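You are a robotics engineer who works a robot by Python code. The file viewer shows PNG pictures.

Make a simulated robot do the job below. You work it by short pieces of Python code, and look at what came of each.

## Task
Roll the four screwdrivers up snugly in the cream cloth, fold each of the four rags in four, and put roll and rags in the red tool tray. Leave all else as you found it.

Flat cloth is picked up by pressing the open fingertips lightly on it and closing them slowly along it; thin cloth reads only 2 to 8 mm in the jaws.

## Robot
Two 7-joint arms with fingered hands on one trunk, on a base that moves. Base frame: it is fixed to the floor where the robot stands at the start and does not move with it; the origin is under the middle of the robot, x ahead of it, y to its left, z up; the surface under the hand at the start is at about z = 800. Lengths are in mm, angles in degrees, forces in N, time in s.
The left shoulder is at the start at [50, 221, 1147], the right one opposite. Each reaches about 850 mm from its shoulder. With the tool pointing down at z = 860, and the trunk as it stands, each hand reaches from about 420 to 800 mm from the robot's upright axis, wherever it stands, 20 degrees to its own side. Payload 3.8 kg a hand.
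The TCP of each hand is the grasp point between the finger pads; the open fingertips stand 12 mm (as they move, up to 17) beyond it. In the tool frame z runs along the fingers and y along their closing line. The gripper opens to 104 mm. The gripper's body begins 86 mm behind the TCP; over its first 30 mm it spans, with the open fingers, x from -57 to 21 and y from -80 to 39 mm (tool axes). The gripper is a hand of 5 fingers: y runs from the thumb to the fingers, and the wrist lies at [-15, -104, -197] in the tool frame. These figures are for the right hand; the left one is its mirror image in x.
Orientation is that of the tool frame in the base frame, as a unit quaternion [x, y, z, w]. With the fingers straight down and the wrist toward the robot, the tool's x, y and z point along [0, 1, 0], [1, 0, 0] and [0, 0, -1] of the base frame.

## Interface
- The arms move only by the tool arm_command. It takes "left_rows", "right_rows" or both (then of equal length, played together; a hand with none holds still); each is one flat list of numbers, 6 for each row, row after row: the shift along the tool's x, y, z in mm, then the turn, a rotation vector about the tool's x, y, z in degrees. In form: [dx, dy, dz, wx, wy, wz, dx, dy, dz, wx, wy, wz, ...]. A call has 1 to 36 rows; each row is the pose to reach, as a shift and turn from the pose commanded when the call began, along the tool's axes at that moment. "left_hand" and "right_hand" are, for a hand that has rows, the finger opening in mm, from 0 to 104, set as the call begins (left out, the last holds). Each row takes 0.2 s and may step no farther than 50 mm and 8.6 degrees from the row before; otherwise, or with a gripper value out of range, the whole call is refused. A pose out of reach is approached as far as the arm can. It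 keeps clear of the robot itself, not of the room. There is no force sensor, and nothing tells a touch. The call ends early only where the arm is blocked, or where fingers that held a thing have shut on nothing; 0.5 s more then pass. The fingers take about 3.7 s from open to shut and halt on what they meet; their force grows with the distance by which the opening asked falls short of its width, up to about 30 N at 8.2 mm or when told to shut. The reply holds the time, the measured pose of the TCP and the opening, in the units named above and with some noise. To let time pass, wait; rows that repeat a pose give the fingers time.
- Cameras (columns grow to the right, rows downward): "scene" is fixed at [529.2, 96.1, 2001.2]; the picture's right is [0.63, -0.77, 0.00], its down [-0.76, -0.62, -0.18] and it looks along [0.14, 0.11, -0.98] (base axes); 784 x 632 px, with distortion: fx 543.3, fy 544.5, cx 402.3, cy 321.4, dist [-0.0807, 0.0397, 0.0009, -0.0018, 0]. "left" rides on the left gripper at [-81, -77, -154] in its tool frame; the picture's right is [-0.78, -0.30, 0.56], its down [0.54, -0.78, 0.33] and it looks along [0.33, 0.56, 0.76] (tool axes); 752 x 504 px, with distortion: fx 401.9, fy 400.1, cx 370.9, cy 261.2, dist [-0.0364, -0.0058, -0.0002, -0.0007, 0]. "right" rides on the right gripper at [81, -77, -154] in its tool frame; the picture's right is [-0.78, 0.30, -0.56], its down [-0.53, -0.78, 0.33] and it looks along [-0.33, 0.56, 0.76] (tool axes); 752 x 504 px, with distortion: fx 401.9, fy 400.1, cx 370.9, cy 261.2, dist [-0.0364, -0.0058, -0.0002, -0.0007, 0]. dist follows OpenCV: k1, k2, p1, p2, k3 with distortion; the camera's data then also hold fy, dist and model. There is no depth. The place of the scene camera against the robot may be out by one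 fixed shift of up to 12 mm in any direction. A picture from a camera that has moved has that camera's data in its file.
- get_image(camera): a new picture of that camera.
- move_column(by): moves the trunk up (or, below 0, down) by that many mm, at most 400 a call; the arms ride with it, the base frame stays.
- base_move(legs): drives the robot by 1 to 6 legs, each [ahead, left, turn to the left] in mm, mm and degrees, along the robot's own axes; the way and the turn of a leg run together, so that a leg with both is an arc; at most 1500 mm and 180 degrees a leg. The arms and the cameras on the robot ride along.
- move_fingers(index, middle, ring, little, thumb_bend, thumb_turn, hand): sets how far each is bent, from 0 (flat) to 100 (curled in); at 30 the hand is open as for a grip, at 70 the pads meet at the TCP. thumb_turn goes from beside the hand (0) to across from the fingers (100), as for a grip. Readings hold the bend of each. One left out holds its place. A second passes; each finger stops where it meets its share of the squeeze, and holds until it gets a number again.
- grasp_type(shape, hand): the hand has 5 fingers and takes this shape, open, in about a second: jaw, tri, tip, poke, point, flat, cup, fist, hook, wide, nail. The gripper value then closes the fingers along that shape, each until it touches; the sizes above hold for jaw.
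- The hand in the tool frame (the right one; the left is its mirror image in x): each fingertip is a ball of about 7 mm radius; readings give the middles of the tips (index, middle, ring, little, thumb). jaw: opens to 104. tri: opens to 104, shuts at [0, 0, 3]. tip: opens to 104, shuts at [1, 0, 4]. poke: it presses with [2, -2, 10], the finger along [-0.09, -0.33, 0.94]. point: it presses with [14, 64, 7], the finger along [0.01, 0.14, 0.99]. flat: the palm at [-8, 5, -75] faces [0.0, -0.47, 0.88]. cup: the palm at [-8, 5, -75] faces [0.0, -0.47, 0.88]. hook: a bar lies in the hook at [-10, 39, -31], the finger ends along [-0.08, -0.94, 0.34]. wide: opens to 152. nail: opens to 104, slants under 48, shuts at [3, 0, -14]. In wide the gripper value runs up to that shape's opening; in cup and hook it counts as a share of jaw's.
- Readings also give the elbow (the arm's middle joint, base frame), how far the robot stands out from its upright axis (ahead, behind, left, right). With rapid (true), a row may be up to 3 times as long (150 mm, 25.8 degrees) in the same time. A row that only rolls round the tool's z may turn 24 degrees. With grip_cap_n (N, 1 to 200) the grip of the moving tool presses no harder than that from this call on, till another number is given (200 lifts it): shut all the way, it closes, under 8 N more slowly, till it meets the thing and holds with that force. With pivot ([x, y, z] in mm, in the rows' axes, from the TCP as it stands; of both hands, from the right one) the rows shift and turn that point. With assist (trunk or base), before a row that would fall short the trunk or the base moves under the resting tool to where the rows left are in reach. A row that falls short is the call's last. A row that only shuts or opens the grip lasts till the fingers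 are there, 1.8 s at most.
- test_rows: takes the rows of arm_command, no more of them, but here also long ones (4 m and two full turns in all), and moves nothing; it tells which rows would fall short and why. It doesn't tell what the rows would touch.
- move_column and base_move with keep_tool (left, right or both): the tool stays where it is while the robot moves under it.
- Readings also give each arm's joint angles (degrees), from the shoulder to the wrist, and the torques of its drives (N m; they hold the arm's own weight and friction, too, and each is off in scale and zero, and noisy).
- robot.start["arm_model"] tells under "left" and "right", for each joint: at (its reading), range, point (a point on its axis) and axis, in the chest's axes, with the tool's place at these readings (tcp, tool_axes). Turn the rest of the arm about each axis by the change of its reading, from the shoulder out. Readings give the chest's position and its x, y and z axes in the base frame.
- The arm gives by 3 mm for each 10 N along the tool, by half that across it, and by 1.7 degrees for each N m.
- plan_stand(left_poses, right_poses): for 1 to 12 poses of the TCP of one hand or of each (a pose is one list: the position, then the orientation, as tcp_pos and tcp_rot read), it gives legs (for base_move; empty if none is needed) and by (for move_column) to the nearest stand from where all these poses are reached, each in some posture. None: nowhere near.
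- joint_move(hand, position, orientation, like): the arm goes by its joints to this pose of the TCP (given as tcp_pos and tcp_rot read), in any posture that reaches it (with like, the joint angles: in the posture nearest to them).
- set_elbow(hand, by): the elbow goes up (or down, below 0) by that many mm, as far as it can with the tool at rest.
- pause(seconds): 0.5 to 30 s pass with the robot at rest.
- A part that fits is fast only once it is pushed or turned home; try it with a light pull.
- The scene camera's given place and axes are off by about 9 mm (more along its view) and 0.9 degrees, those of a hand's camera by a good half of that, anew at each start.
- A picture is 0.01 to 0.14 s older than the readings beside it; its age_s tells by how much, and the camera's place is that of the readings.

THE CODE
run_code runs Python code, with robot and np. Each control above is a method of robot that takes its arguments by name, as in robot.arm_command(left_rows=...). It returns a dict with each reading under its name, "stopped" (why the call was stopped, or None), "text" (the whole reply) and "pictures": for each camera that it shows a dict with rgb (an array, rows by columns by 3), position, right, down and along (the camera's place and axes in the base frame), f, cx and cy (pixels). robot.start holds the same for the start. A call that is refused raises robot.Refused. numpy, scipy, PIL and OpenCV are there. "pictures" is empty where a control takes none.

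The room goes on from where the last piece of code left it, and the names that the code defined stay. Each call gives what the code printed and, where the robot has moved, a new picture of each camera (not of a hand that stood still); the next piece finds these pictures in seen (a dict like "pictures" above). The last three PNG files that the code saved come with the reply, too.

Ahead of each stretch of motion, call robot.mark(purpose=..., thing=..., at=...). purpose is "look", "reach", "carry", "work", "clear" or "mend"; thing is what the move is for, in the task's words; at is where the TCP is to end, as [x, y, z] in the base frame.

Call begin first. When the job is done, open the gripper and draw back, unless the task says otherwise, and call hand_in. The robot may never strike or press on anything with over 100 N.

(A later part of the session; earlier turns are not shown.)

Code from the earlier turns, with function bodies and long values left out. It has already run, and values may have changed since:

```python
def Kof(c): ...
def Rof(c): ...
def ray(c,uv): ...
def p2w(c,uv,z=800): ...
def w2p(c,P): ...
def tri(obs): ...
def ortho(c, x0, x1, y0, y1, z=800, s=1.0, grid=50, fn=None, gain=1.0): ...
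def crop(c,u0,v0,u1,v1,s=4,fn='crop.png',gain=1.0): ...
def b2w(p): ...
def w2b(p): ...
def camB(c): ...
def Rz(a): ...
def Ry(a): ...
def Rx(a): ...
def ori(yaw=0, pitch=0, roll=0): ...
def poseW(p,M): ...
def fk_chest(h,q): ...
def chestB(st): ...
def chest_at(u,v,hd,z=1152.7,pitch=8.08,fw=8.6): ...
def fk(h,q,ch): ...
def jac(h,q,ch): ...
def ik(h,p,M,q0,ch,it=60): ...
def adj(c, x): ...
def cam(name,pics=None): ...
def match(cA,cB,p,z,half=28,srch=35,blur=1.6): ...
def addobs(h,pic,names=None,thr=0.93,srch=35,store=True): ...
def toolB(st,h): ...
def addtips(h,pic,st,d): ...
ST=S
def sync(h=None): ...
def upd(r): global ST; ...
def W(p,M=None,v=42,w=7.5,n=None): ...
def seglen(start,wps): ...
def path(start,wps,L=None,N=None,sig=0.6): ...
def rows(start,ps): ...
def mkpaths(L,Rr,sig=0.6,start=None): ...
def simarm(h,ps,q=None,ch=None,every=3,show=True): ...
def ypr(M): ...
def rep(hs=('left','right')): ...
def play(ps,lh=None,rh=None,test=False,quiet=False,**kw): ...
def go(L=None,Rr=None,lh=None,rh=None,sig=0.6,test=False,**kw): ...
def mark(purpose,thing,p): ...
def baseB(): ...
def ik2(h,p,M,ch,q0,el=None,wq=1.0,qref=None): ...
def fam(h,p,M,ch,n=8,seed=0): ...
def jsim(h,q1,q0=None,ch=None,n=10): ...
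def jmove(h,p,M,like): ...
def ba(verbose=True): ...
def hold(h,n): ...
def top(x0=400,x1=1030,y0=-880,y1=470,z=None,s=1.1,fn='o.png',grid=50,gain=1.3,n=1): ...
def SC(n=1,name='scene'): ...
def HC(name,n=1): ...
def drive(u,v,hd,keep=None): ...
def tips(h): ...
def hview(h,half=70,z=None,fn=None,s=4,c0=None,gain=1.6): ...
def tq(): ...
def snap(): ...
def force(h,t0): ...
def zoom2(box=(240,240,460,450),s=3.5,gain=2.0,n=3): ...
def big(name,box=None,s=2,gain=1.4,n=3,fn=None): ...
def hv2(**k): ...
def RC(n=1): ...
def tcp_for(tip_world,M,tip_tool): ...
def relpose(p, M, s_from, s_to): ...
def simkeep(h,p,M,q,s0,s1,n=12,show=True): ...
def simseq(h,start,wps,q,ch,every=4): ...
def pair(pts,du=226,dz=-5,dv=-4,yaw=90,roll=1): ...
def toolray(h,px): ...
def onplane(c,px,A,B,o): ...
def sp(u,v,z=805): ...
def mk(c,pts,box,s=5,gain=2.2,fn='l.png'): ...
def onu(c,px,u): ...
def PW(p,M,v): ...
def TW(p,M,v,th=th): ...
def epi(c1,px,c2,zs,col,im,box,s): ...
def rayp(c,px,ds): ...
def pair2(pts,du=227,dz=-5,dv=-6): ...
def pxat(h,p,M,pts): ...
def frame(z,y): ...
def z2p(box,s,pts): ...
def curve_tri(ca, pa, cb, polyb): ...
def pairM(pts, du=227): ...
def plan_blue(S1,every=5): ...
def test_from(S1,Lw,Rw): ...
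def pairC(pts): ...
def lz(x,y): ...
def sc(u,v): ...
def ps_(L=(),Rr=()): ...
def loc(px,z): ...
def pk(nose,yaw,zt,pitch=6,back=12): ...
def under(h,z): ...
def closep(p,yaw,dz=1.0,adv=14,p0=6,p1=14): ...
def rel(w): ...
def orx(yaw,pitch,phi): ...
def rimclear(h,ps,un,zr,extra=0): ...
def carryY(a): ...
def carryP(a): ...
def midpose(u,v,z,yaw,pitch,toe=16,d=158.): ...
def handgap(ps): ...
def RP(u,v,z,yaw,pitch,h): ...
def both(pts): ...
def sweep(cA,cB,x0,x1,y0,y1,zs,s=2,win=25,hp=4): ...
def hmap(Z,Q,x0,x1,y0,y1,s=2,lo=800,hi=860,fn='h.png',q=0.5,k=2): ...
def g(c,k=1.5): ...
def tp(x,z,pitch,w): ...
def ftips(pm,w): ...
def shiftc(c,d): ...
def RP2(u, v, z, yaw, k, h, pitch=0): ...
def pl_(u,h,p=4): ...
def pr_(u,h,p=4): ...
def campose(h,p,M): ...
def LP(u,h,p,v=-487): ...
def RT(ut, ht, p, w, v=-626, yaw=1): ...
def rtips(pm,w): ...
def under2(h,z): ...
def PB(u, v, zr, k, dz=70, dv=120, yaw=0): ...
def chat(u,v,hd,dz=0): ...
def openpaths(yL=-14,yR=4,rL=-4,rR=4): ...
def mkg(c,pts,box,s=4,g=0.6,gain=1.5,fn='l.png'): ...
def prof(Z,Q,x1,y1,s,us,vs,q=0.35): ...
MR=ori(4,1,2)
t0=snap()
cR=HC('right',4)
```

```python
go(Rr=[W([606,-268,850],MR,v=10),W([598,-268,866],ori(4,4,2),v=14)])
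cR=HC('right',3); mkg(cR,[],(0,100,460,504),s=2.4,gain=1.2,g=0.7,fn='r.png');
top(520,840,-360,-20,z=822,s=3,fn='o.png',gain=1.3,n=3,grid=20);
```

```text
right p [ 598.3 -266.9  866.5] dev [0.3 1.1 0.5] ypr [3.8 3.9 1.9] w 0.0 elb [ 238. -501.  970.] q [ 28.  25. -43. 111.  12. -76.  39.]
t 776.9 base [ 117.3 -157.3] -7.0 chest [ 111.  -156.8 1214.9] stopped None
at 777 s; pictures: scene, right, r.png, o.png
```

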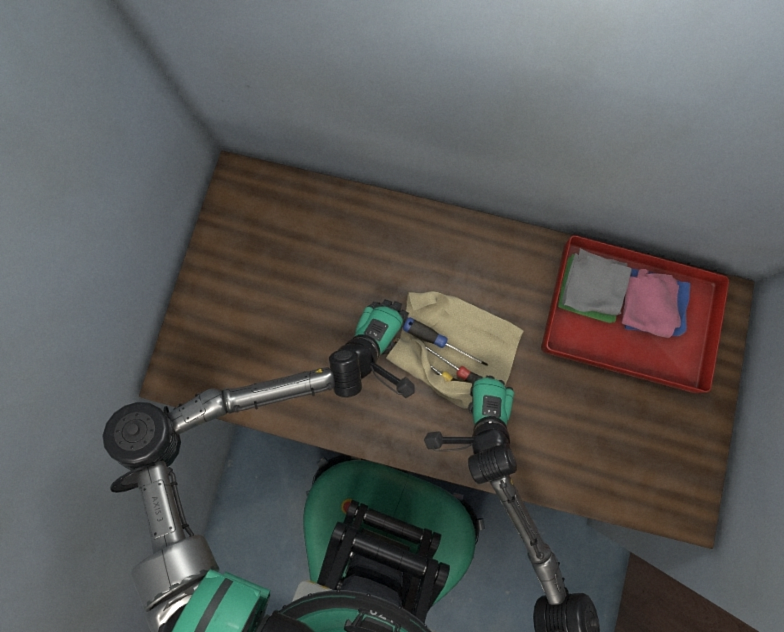

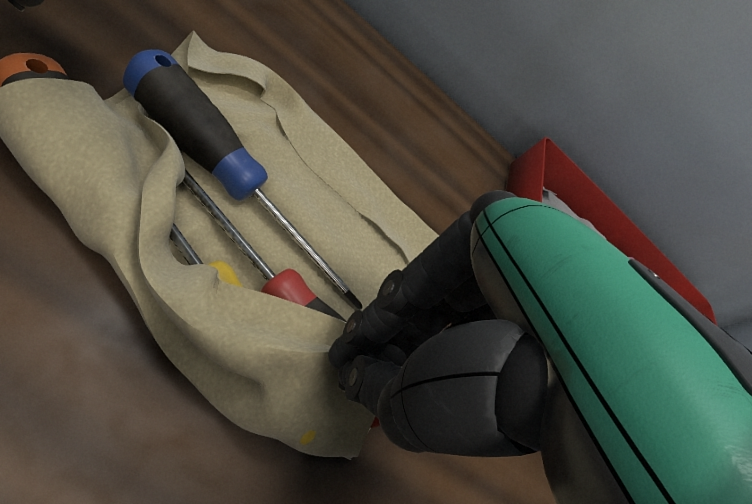

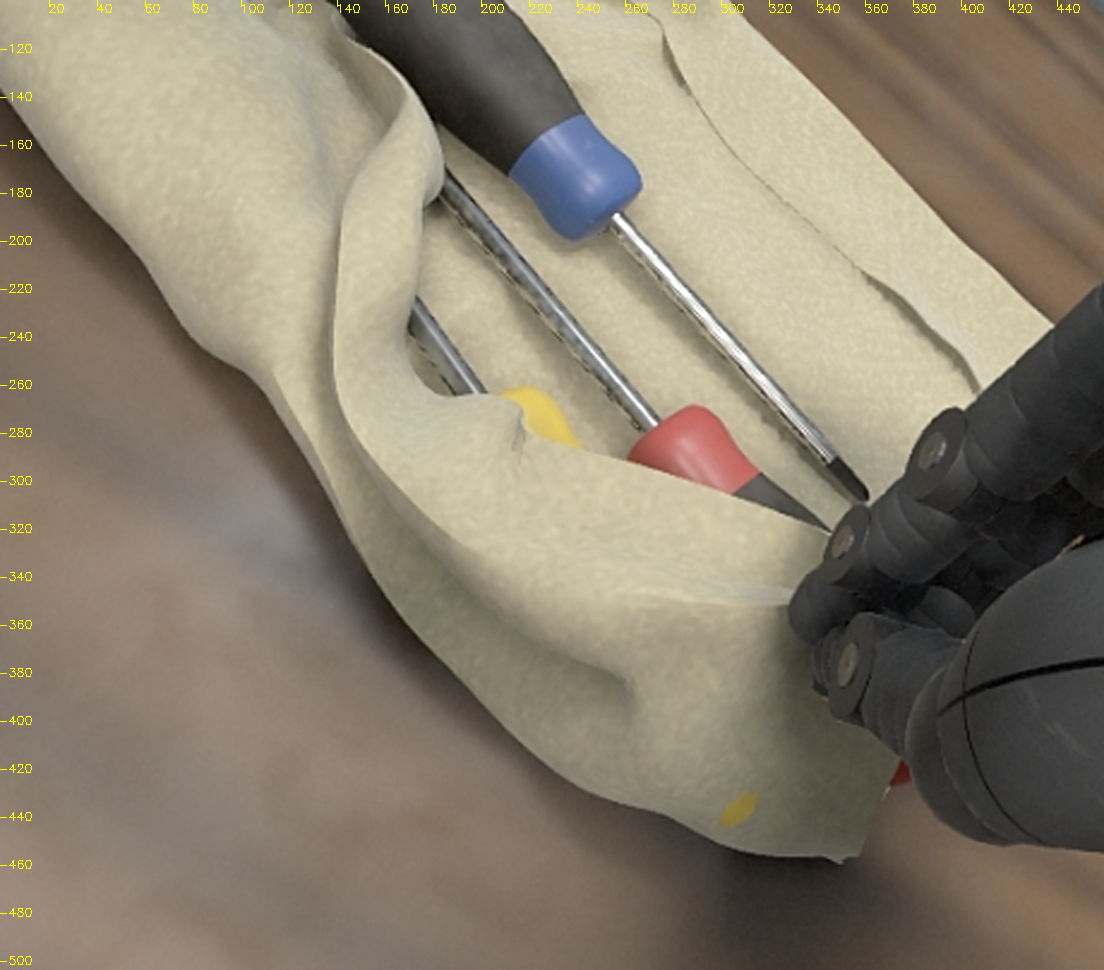

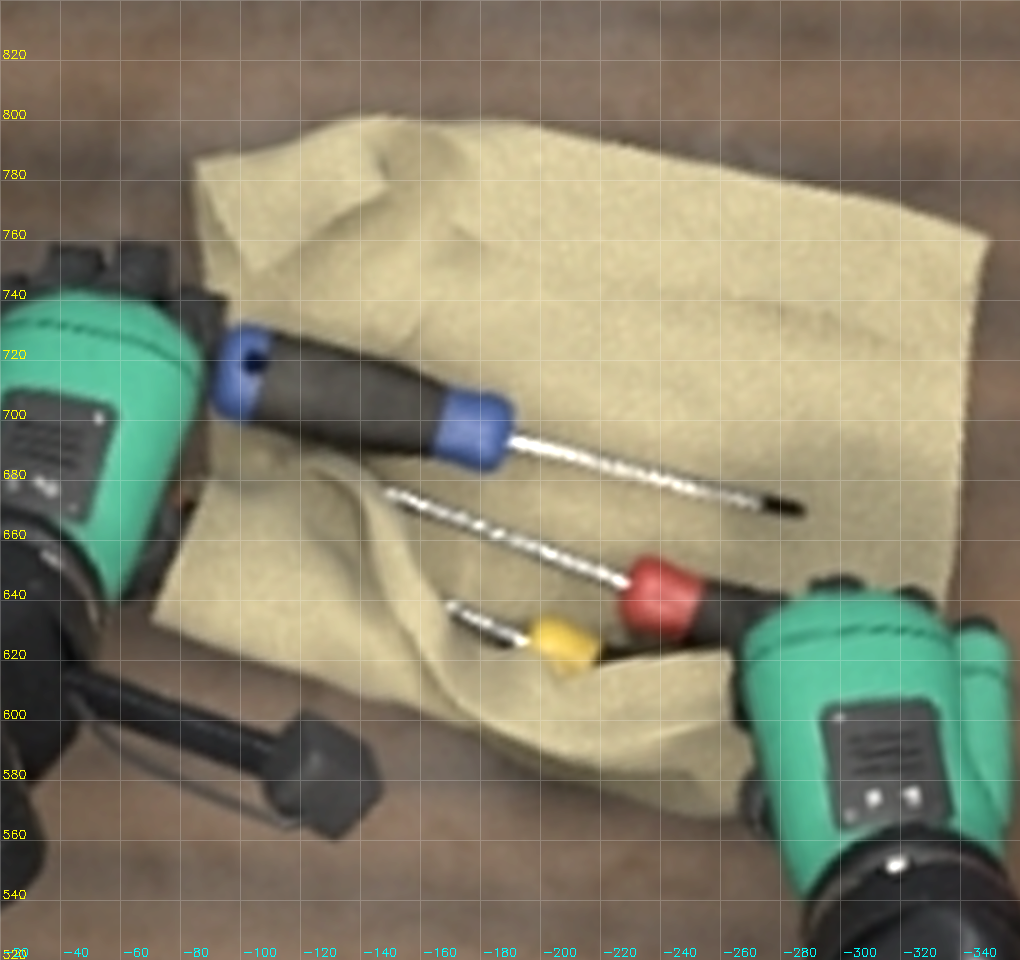

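```python
go(Rr=[W([570,-268,880],ori(4,10,3),v=20),W([525,-266,868],ori(4,16,3),v=22)])
cR=HC('right',3); mkg(cR,[],(0,0,460,440),s=2.4,gain=1.2,g=0.7,fn='r.png');
top(460,840,-360,-20,z=822,s=2.8,fn='o.png',gain=1.3,n=3,grid=20);
cL=HC('left',3); mkg(cL,[],(380,140,752,504),s=2.6,gain=1.2,g=0.7,fn='l.png');
```

```text
right p [ 525.2 -265.4  868.1] dev [0.2 0.6 0.1] ypr [ 4.1 16.2  3. ] w 0.0 elb [ 153. -538.  966.] q [ 11.  36. -44. 129.  -6. -66.  50.]
t 778.3 base [ 117.3 -157.2] -7.0 chest [ 110.6 -156.9 1214.7] stopped None
at 778 s; pictures: scene, right, r.png, o.png, l.png
```

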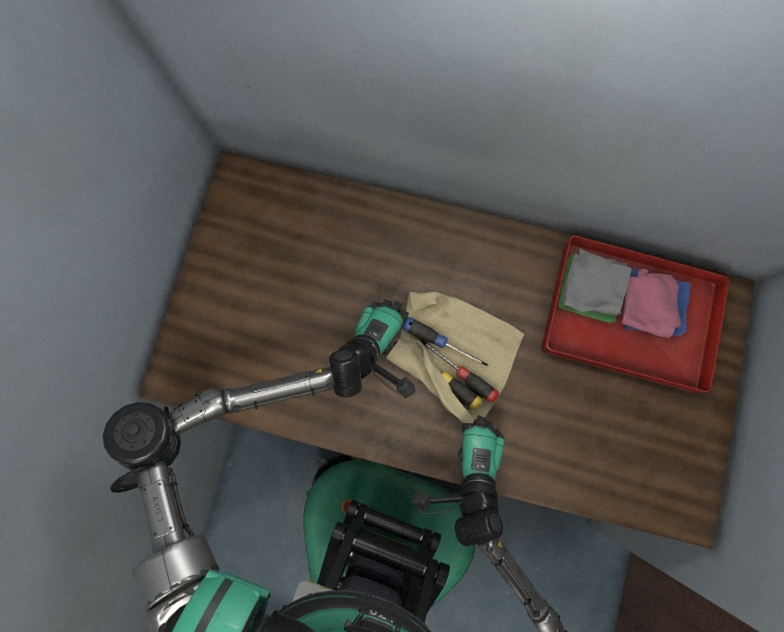

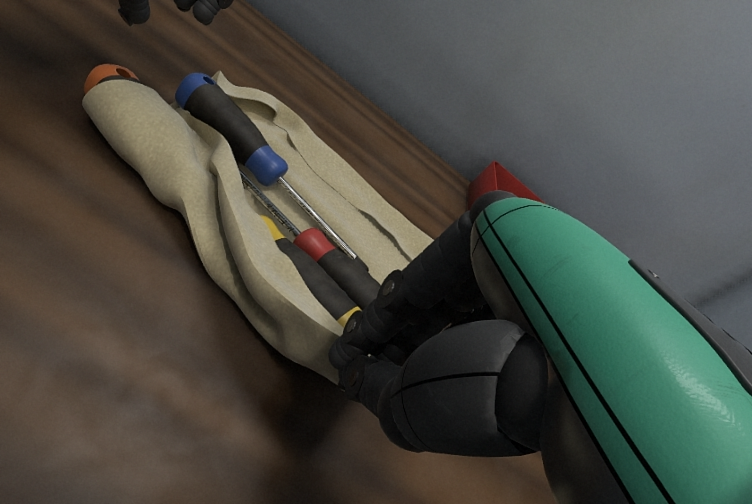

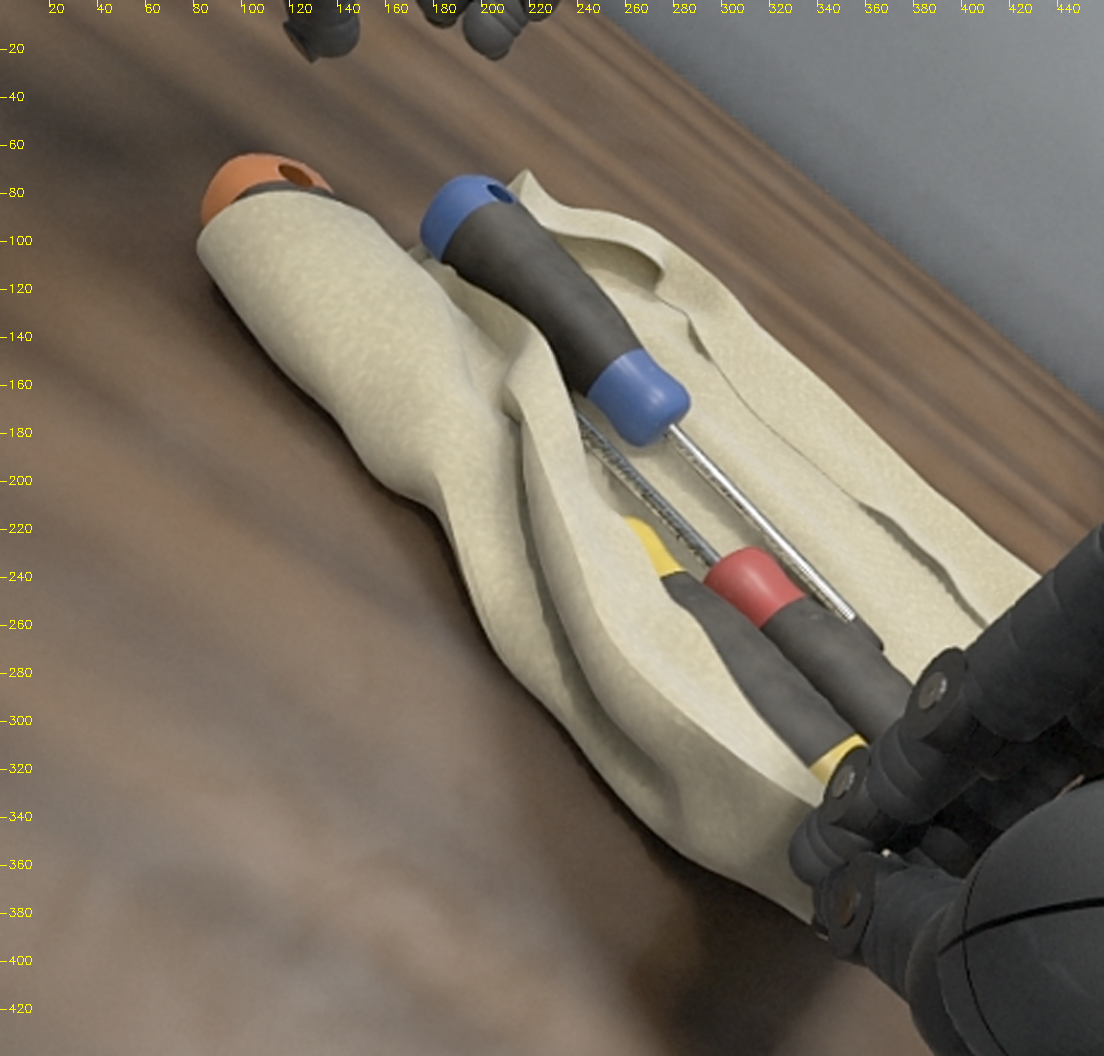

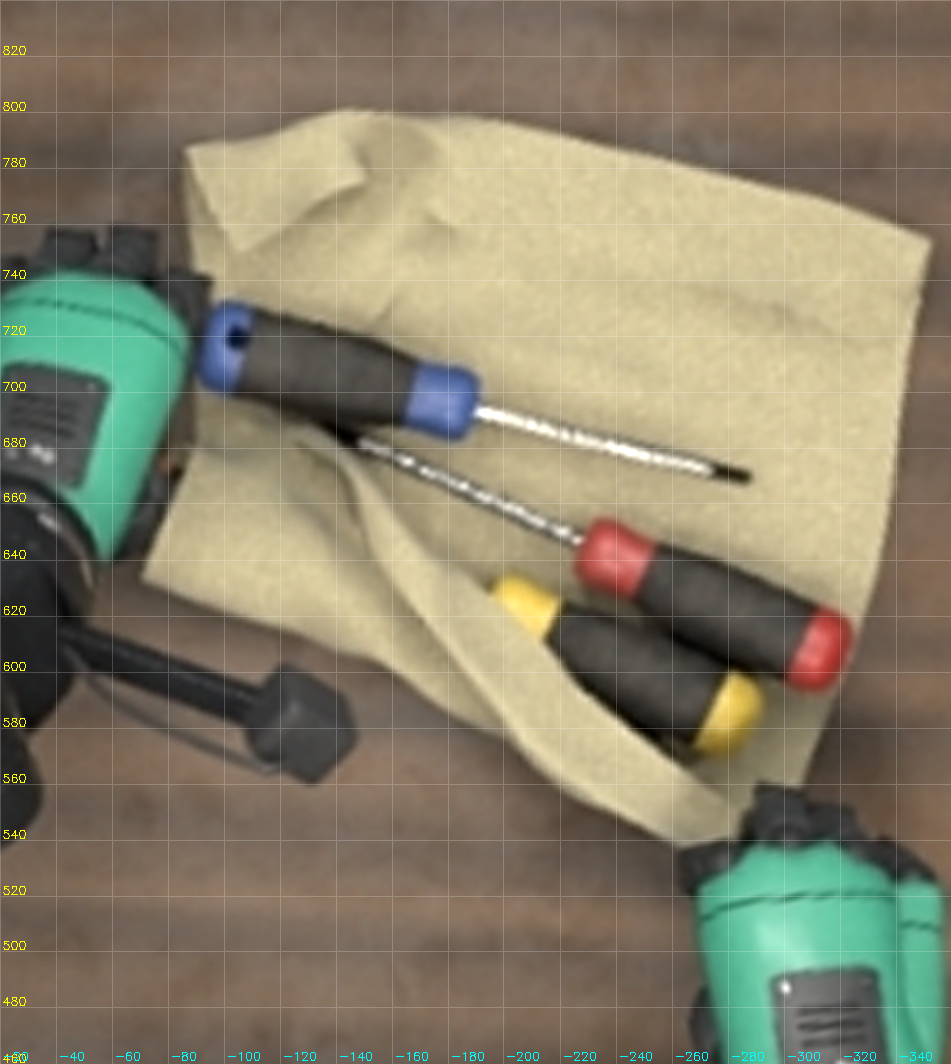

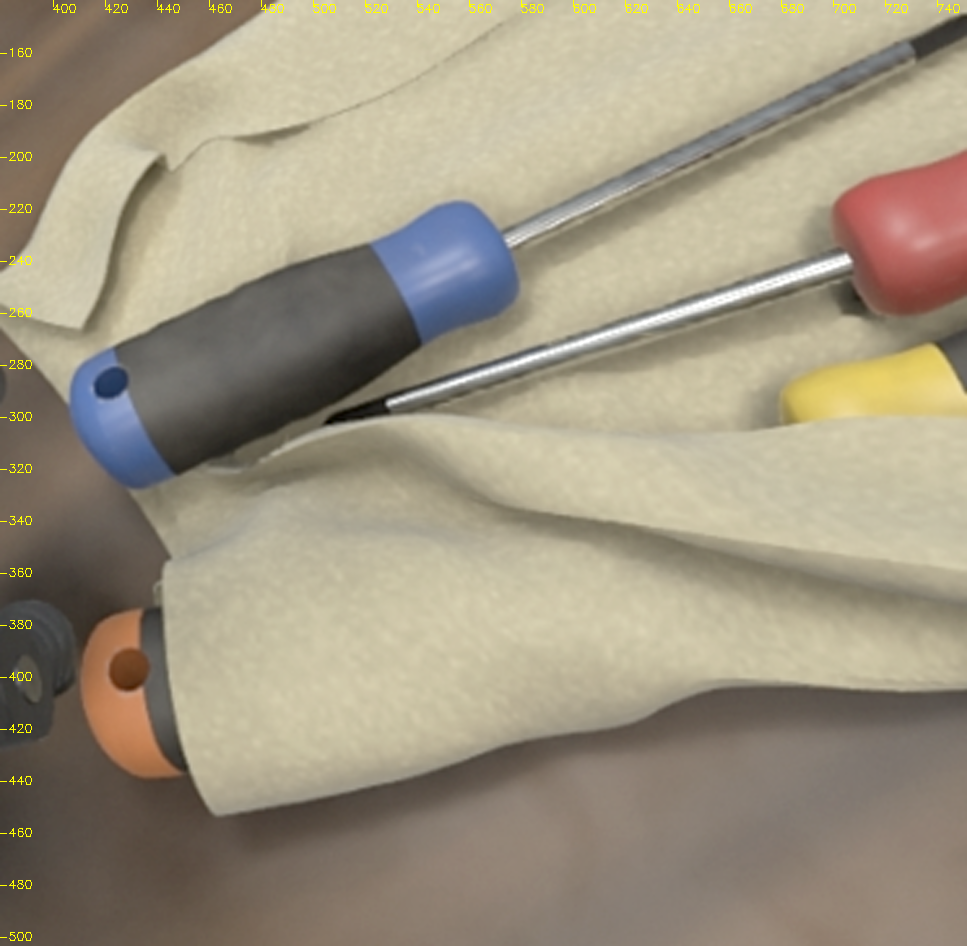

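```python
cS=cam('scene',{'scene':SC(6)}); cSl=shiftc(cS,[-3,3,0]); cRs=shiftc(cR,[1,1,5])
# crest line in scene (left/near boundary of bright band) and far boundary
cs=np.array([w2p(cS,[u,v,822]) for u,v in [(686,-115),(680,-135),(668,-145),(650,-151),(630,-165),(600,-187),(570,-210),(555,-230)]])
cr=np.array([(200,122),(215,130),(221,140),(212,158),(219,178),(230,215),(245,260)],float)
print(curve_tri(cRs,cr,cSl,cs).round())
cl=np.array([(480,316),(510,304),(535,303),(550,318),(570,332),(610,338),(680,352),(752,372)],float)
print(curve_tri(cL,cl,cSl,cs).round())
ortho(cL,590,730,-220,-50,z=825,s=6,grid=20,fn='o.png',gain=1.6);
```

```text
[[ 683. -115.  816.]
 [ 678. -128.  821.]
 [ 671. -137.  822.]
 [ 676. -136.  800.]
 [ 637. -155.  819.]
 [ 606. -177.  826.]
 [ 574. -200.  834.]]
[[ 680. -119.  825.]
 [ 671. -136.  834.]
 [ 657. -143.  851.]
 [ 654. -145.  833.]
 [ 646. -149.  822.]
 [ 631. -159.  831.]
 [ 609. -174.  835.]
 [ 590. -189.  825.]]
at 778 s; pictures: o.png
```

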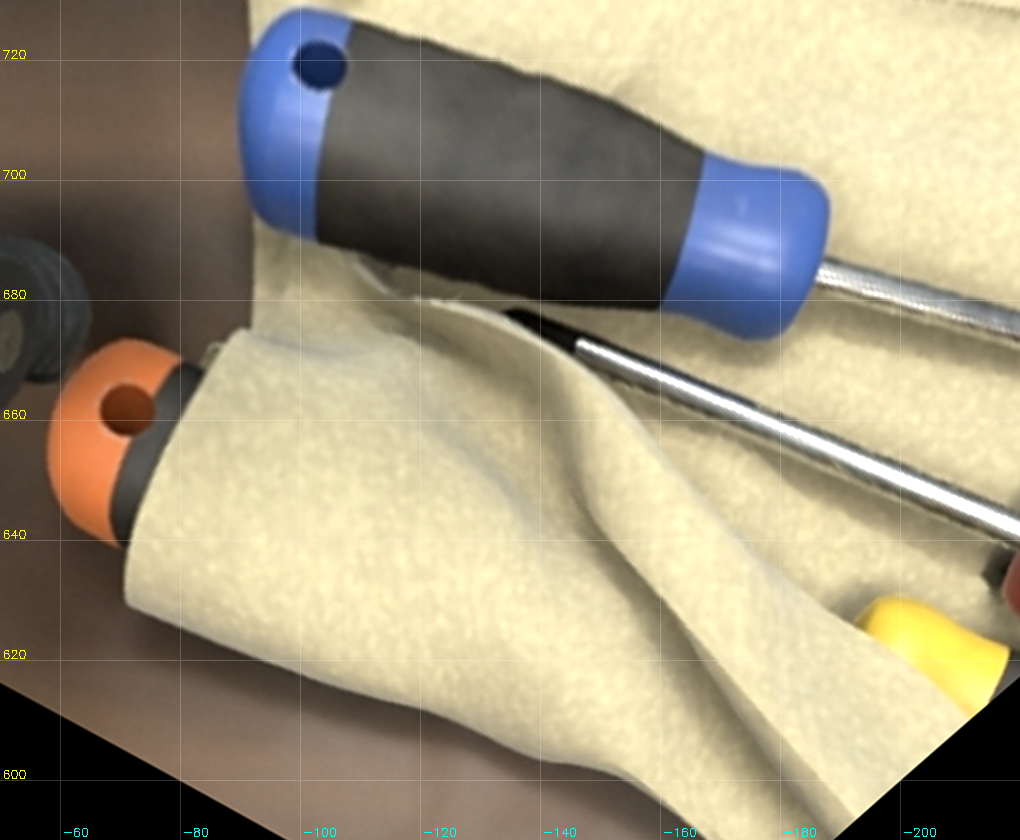

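```python
MT=ori(-68,-6,4)
mark('mend','cream cloth',[661,-146,827])
r=upd(robot.grasp_type(shape='tip',hand='left'))
print(np.round(ST['left_fingertips']))
L=[W([668,-120,876],ori(-45,0,0)),W([661,-146,858],MT)]
ps=mkpaths(L,None); print(handgap(ps)); play(ps,lh=26)
print(np.round(ST['left_fingertips'],1),tips('left').round())
cL=HC('left',4); mkg(cL,[],(200,180,620,504),s=2.8,gain=1.2,g=0.7,fn='l.png');
```

```text
[[ -1.  57.   2.]
 [  9.  -3. -44.]
 [ 25.  -8. -51.]
 [ 36.  -8. -57.]
 [  0. -57.   2.]]
[148. 145. 141. 139. 137. 136. 135. 125. 118.]
left p [ 661.1 -146.2  858. ] dev [ 0.1 -0.2  0. ] ypr [-68.1  -6.1   3.9] w 25.5 elb [ 439.  181. 1162.] q [  84.   38. -100.   87.   86.  -42.  -14.]
t 781.6 base [ 117.3 -157.3] -7.0 chest [ 111.3 -157.3 1213.8] stopped None
[[ -0.1  20.2   3.7]
 [  8.8  -4.2 -47.2]
 [ 25.   -6.5 -55.5]
 [ 36.4  -8.3 -62.5]
 [  0.3 -20.2   3.1]] [[ 669. -164.  852.]
 [ 667. -145.  906.]
 [ 681. -138.  915.]
 [ 690. -133.  923.]
 [ 654. -127.  857.]]
at 782 s; pictures: scene, left, l.png
```

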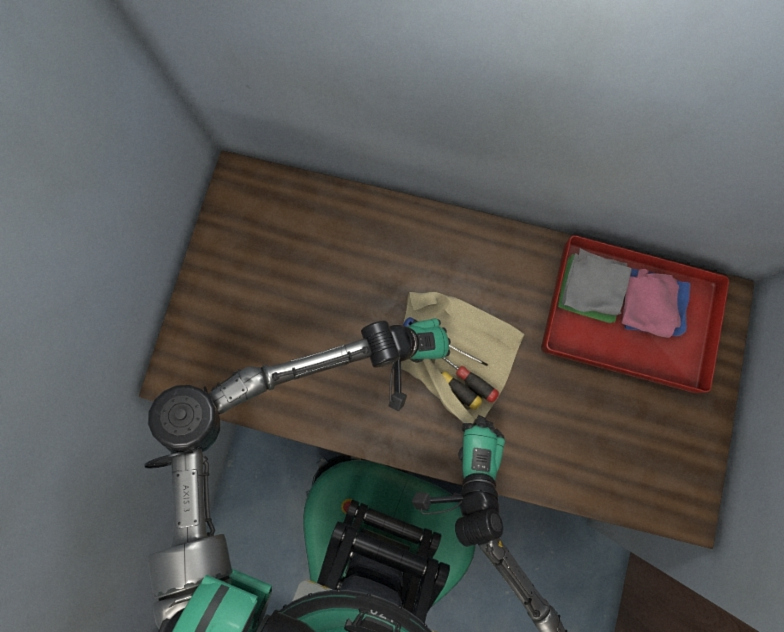

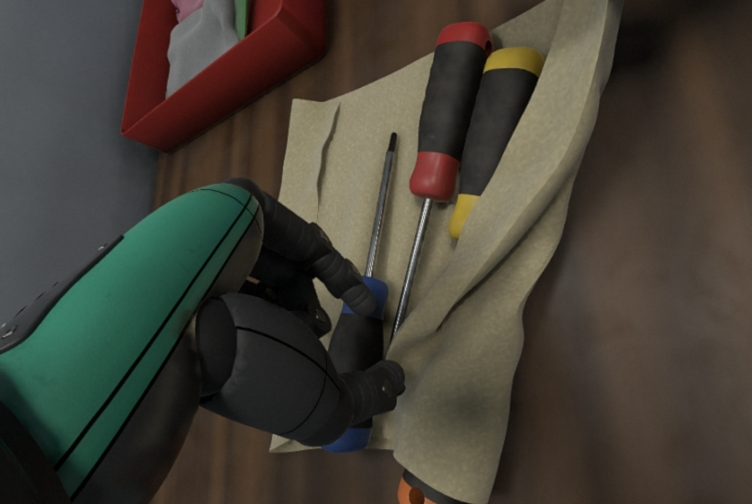

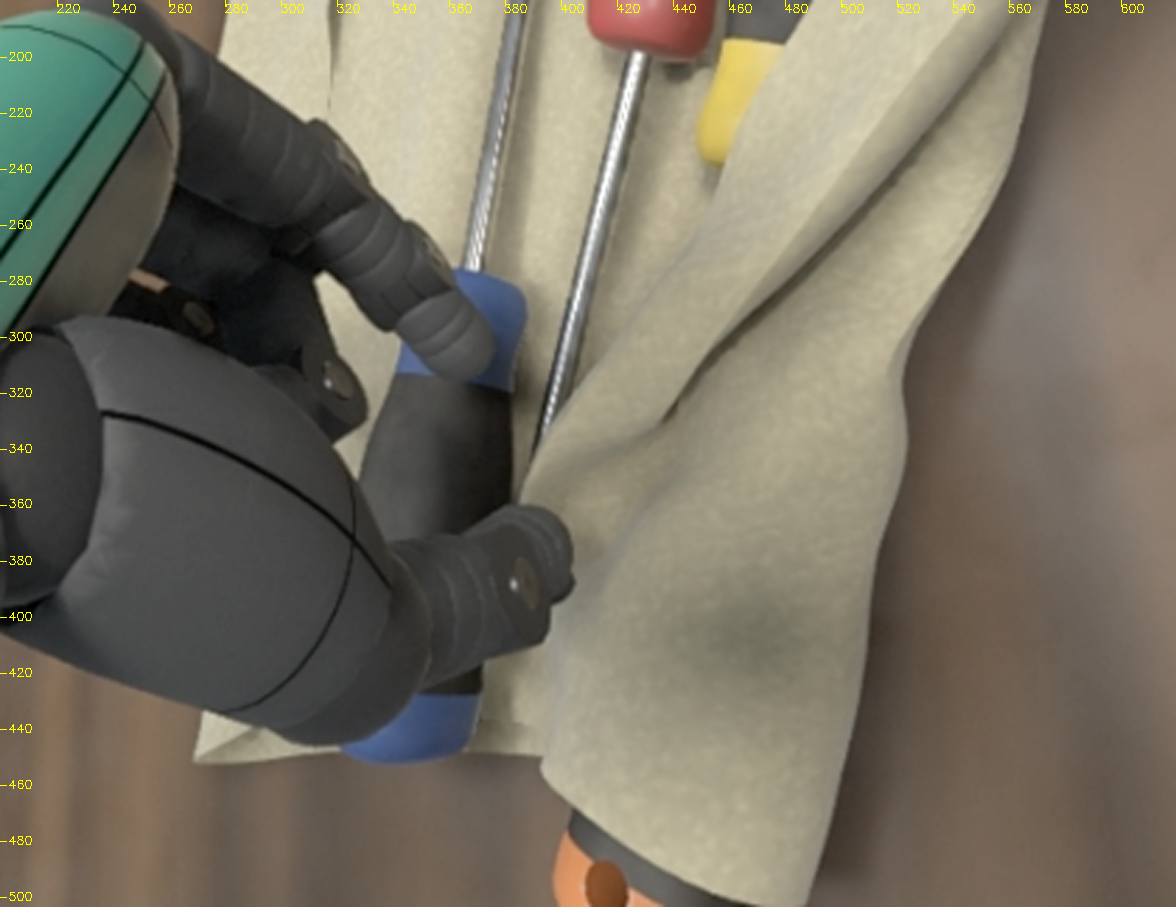

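```python
t0=snap()
go(L=[W([660,-146,826],MT,v=11)])
print(force('left',t0),tips('left').round()[[0,4]])
cL=HC('left',4); mkg(cL,[],(280,220,520,460),s=4,gain=1.2,g=0.7,fn='l.png');
cR=HC('right',4); mkg(cR,[],(140,60,340,260),s=4,gain=1.2,g=0.7,fn='r.png');
```

```text
left p [ 661.2 -146.5  827.3] dev [ 1.2 -0.5  1.3] ypr [-68.1  -6.    4. ] w 26.5 elb [ 439.  175. 1147.] q [  81.   36. -100.   84.   85.  -40.  -15.]
t 782.9 base [ 117.3 -157.3] -7.0 chest [ 111.1 -157.3 1213.8] stopped None
[ 0.9 -0.5  5. ] [[ 669. -165.  822.]
 [ 655. -128.  827.]]
at 783 s; pictures: scene, left, l.png, r.png
```

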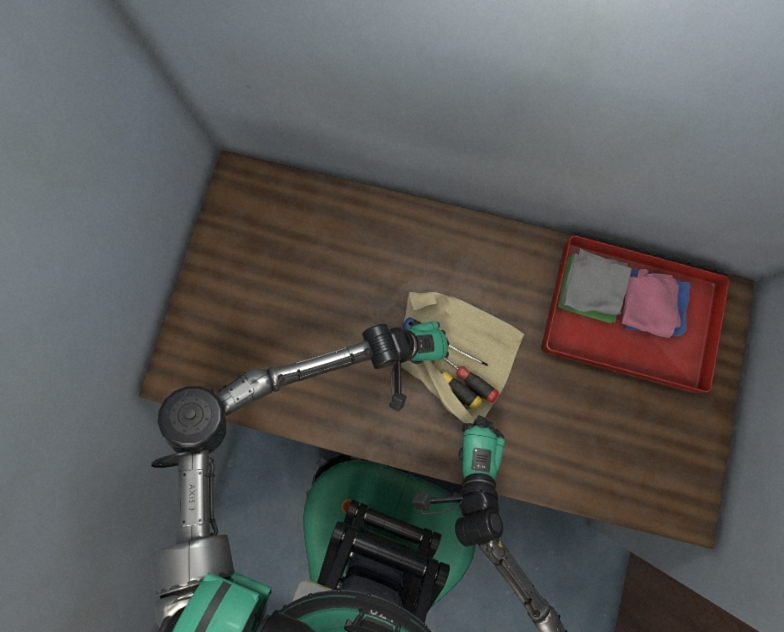

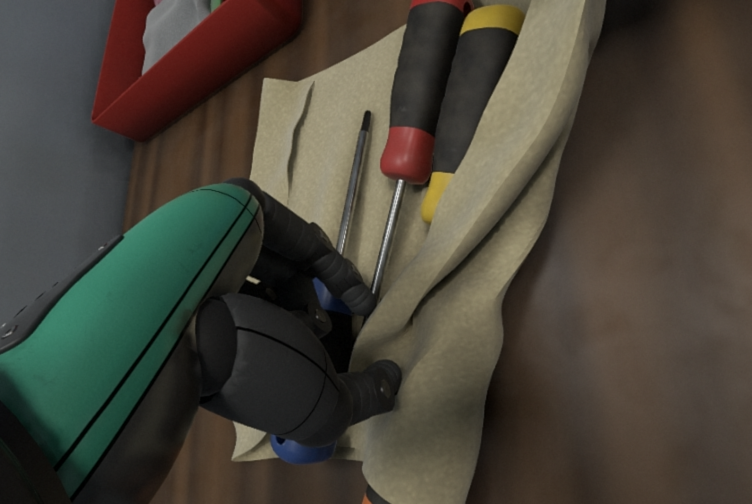

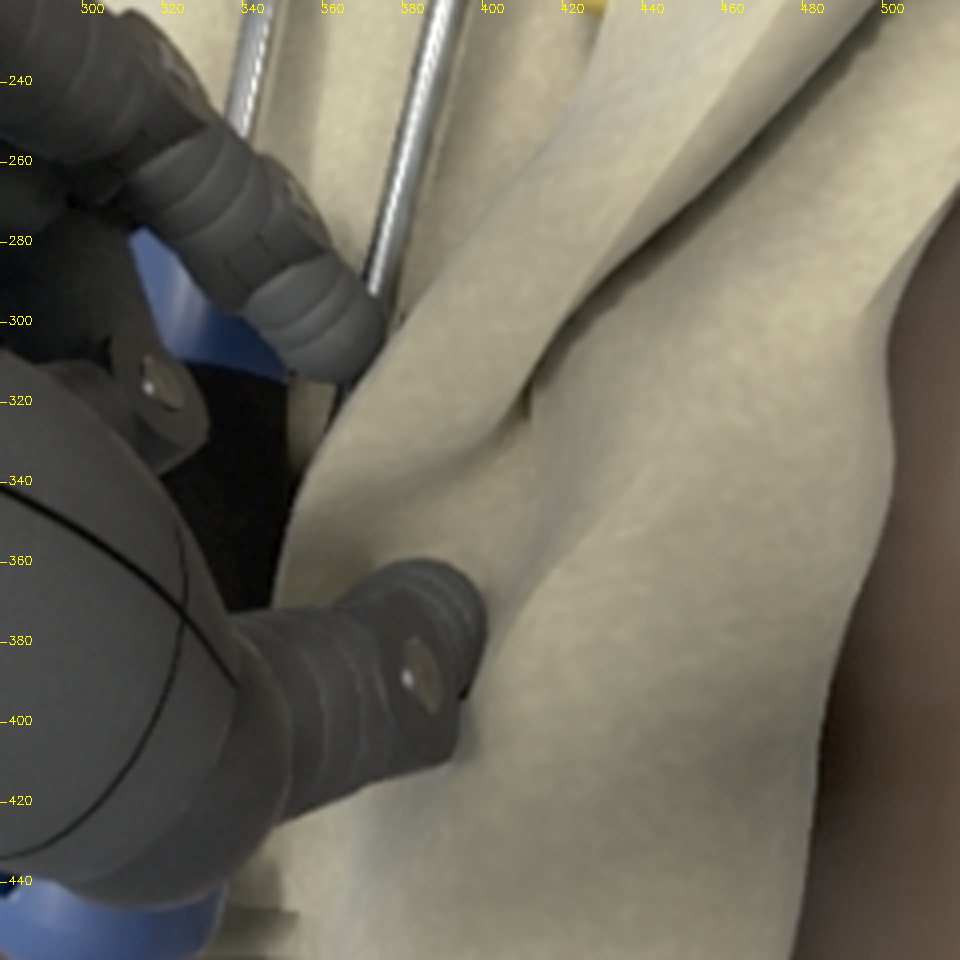

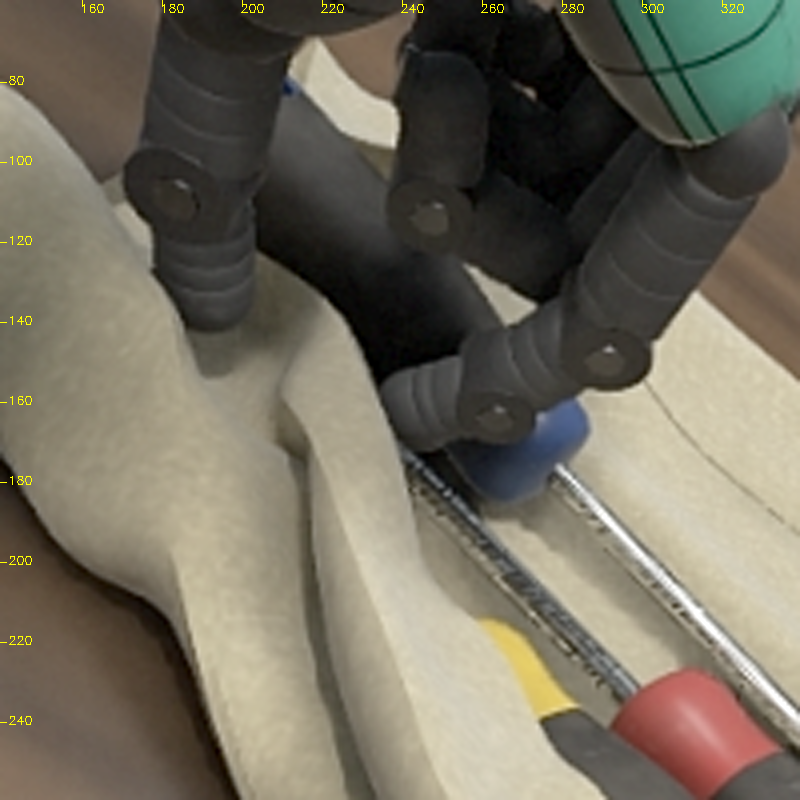

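```python
go(L=[W([662,-147,825],MT,n=1),W([662,-146,823],ori(-68,-3,4),n=2),W([662,-146,823],ori(-68,-3,4),n=3)],lh=0,grip_cap_n=20,sig=0.3)
print(force('left',t0),tips('left').round()[[0,4]])
go(L=[W([660,-144,838],ori(-64,0,3),v=12),W([645,-138,866],ori(-52,6,0),v=18)])
cL=HC('left',4); mkg(cL,[],(200,100,700,504),s=2.2,gain=1.2,g=0.7,fn='l.png');
cR=HC('right',4); mkg(cR,[],(0,0,400,400),s=2.4,gain=1.2,g=0.7,fn='r.png');
```

```text
left p [ 662.2 -145.4  823.1] dev [0.2 0.6 0.1] ypr [-68.1  -3.1   3.8] w 0.0 elb [ 434.  183. 1141.] q [ 79.  38. -99.  84.  85. -37. -17.]
t 784.6 base [ 117.3 -157.3] -7.0 chest [ 111.2 -157.  1213.8] stopped None
[-0.   0.3  1. ] [[ 664. -151.  819.]
 [ 660. -137.  820.]]
left p [ 645.4 -137.8  866.3] dev [0.4 0.2 0.3] ypr [-52.    6.   -0.1] w 0.0 elb [ 407.  231. 1154.] q [ 80.  49. -98. 100.  64. -31.  18.]
t 786.1 base [ 117.3 -157.3] -7.0 chest [ 111.  -156.8 1215.1] stopped None
at 786 s; pictures: scene, left, l.png, r.png
```

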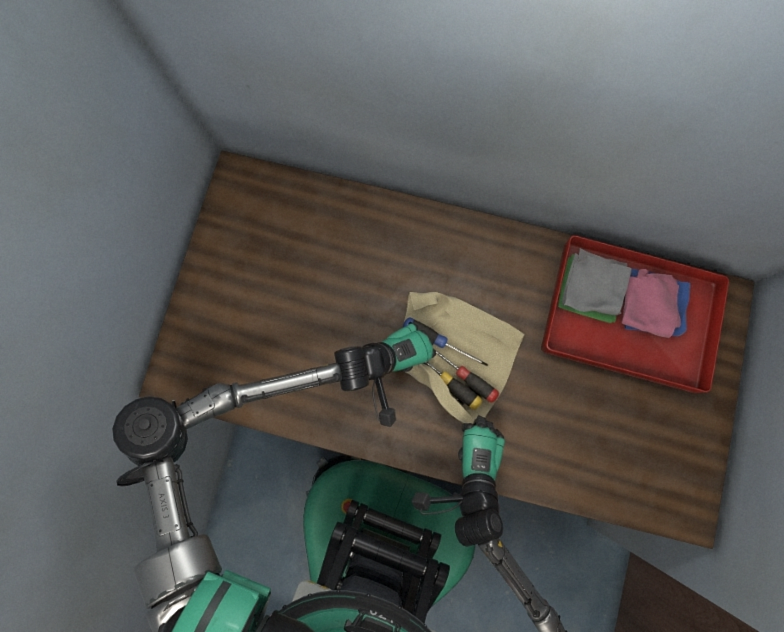

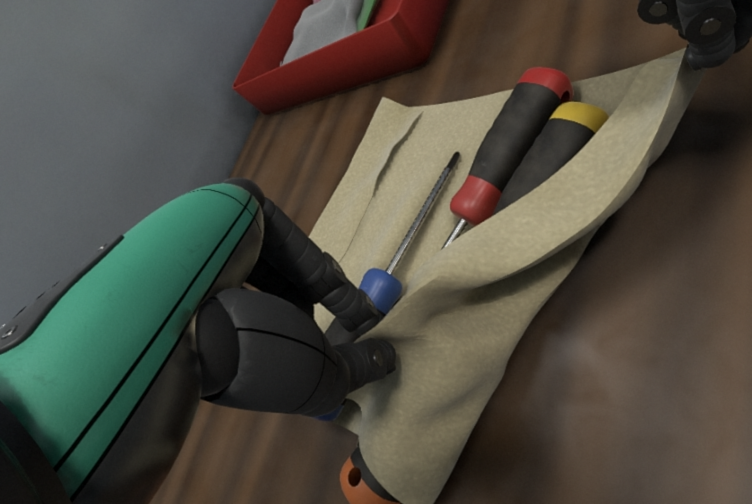

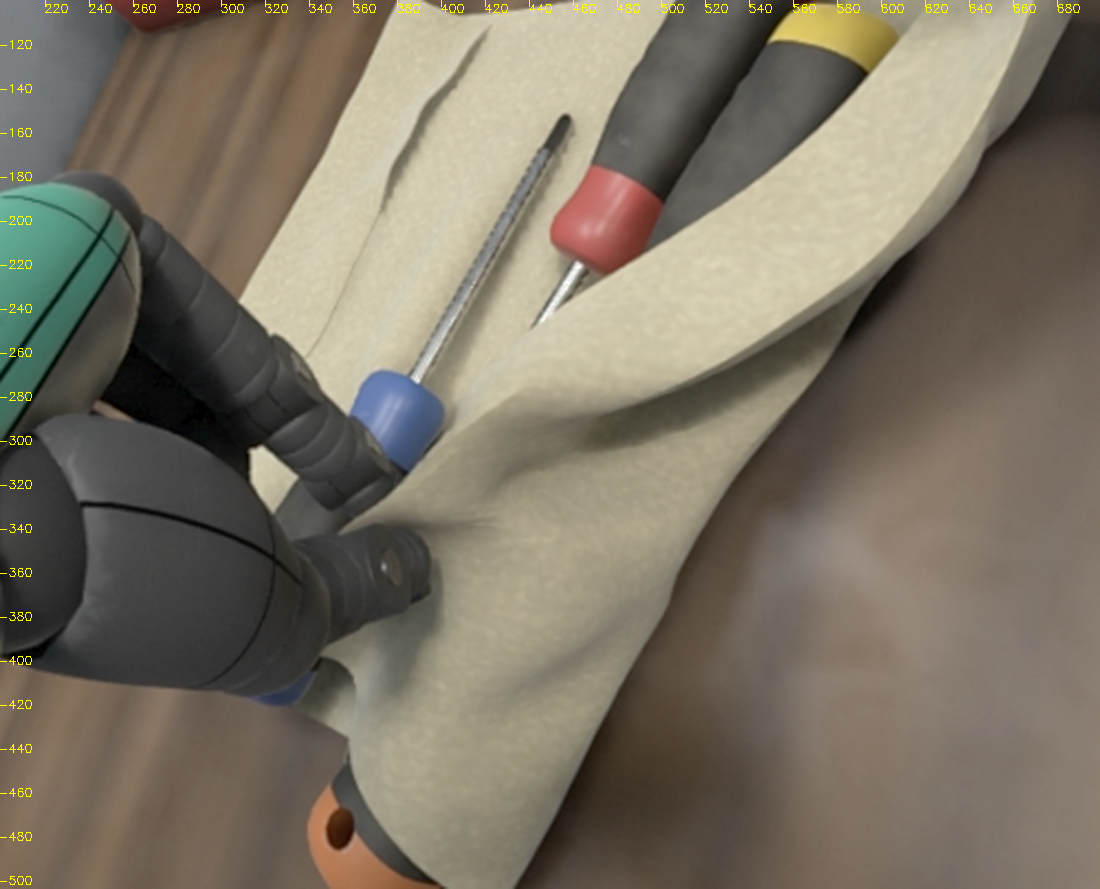

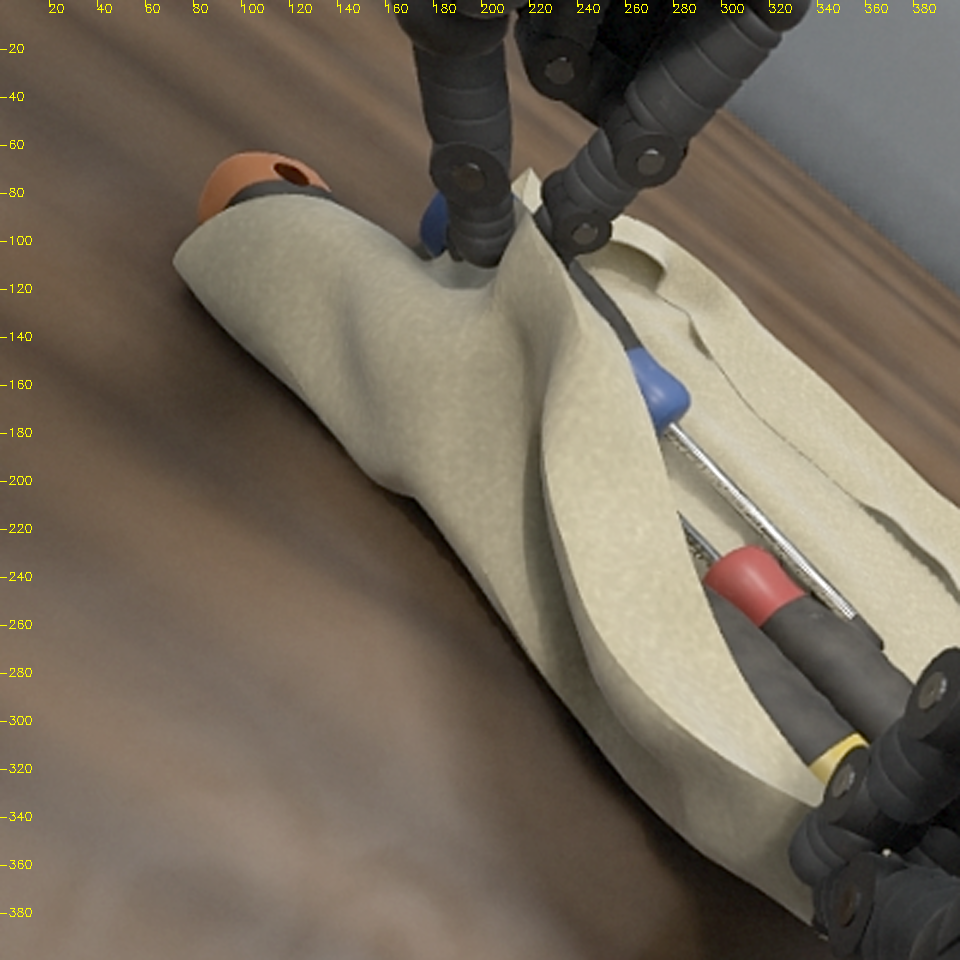

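```python
L=[W([615,-125,890],ori(-40,12,-2),v=25),W([565,-100,880],ori(-28,18,-4),v=25),W([530,-85,850],ori(-22,22,-4),v=22)]
Rr=[W([520,-267,864],ori(3,17,3)),W([508,-268,852],ori(1,20,3)),W([497,-268,836],ori(-1,22,3))]
ps=mkpaths(L,Rr); print(handgap(ps)); simarm('left',ps['left'],every=30); simarm('right',ps['right'],every=30)
mark('mend','cream cloth',[530,-85,850])
t0=snap(); play(ps); print(force('left',t0),force('right',t0))
top(440,840,-380,-0,z=815,s=2.6,fn='o.png',gain=1.3,n=3,grid=20);
big('left',s=1.5,gain=1.5); big('right',s=1.5,gain=1.5)
```

```text
[106.  95.  85.  76.  68.  61.  56.  53.]
left 0 [ 636.4 -134.3  872.8] q [ 78.  51. -97. 105.  55. -32.  28.] err 0.0 0.0 elb [ 398.  242. 1151.] wr [ 563.  -26. 1054.]
left 7 [530. -85. 850.] q [ 45.  67. -86. 132. -17. -50.  91.] err 0.0 0.0 elb [ 300.  303. 1107.] wr [383.   5. 992.]
right 0 [ 523.6 -266.3  866.9] q [ 10.  36. -44. 130.  -7. -66.  50.] err 0.0 0.0 elb [ 150. -539.  966.] wr [ 370. -302. 1026.]
right 7 [ 497. -268.  836.] q [ -0.  36. -46. 129. -27. -60.  61.] err 0.1 0.0 elb [ 104. -533.  962.] wr [ 326. -290.  979.]
left p [530.9 -85.5 849.7] dev [ 0.9 -0.5 -0.3] ypr [-21.9  22.   -4. ] w 0.0 elb [ 300.  302. 1106.] q [ 45.  67. -86. 132. -17. -50.  91.]
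right p [ 497.  -267.   836.3] dev [0.  1.  0.3] ypr [-0.9 22.   2.8] w 0.0 elb [ 107. -534.  962.] q [  0.  36. -47. 129. -27. -60.  61.]
t 788.2 base [ 117.3 -157.3] -7.0 chest [ 111.2 -157.1 1215. ] stopped None
[ 13.7 -12.5 -11.8] [ 2.1  1.4 -0.9]
at 788 s; pictures: scene, right, left, o.png, left.png, right.png
```

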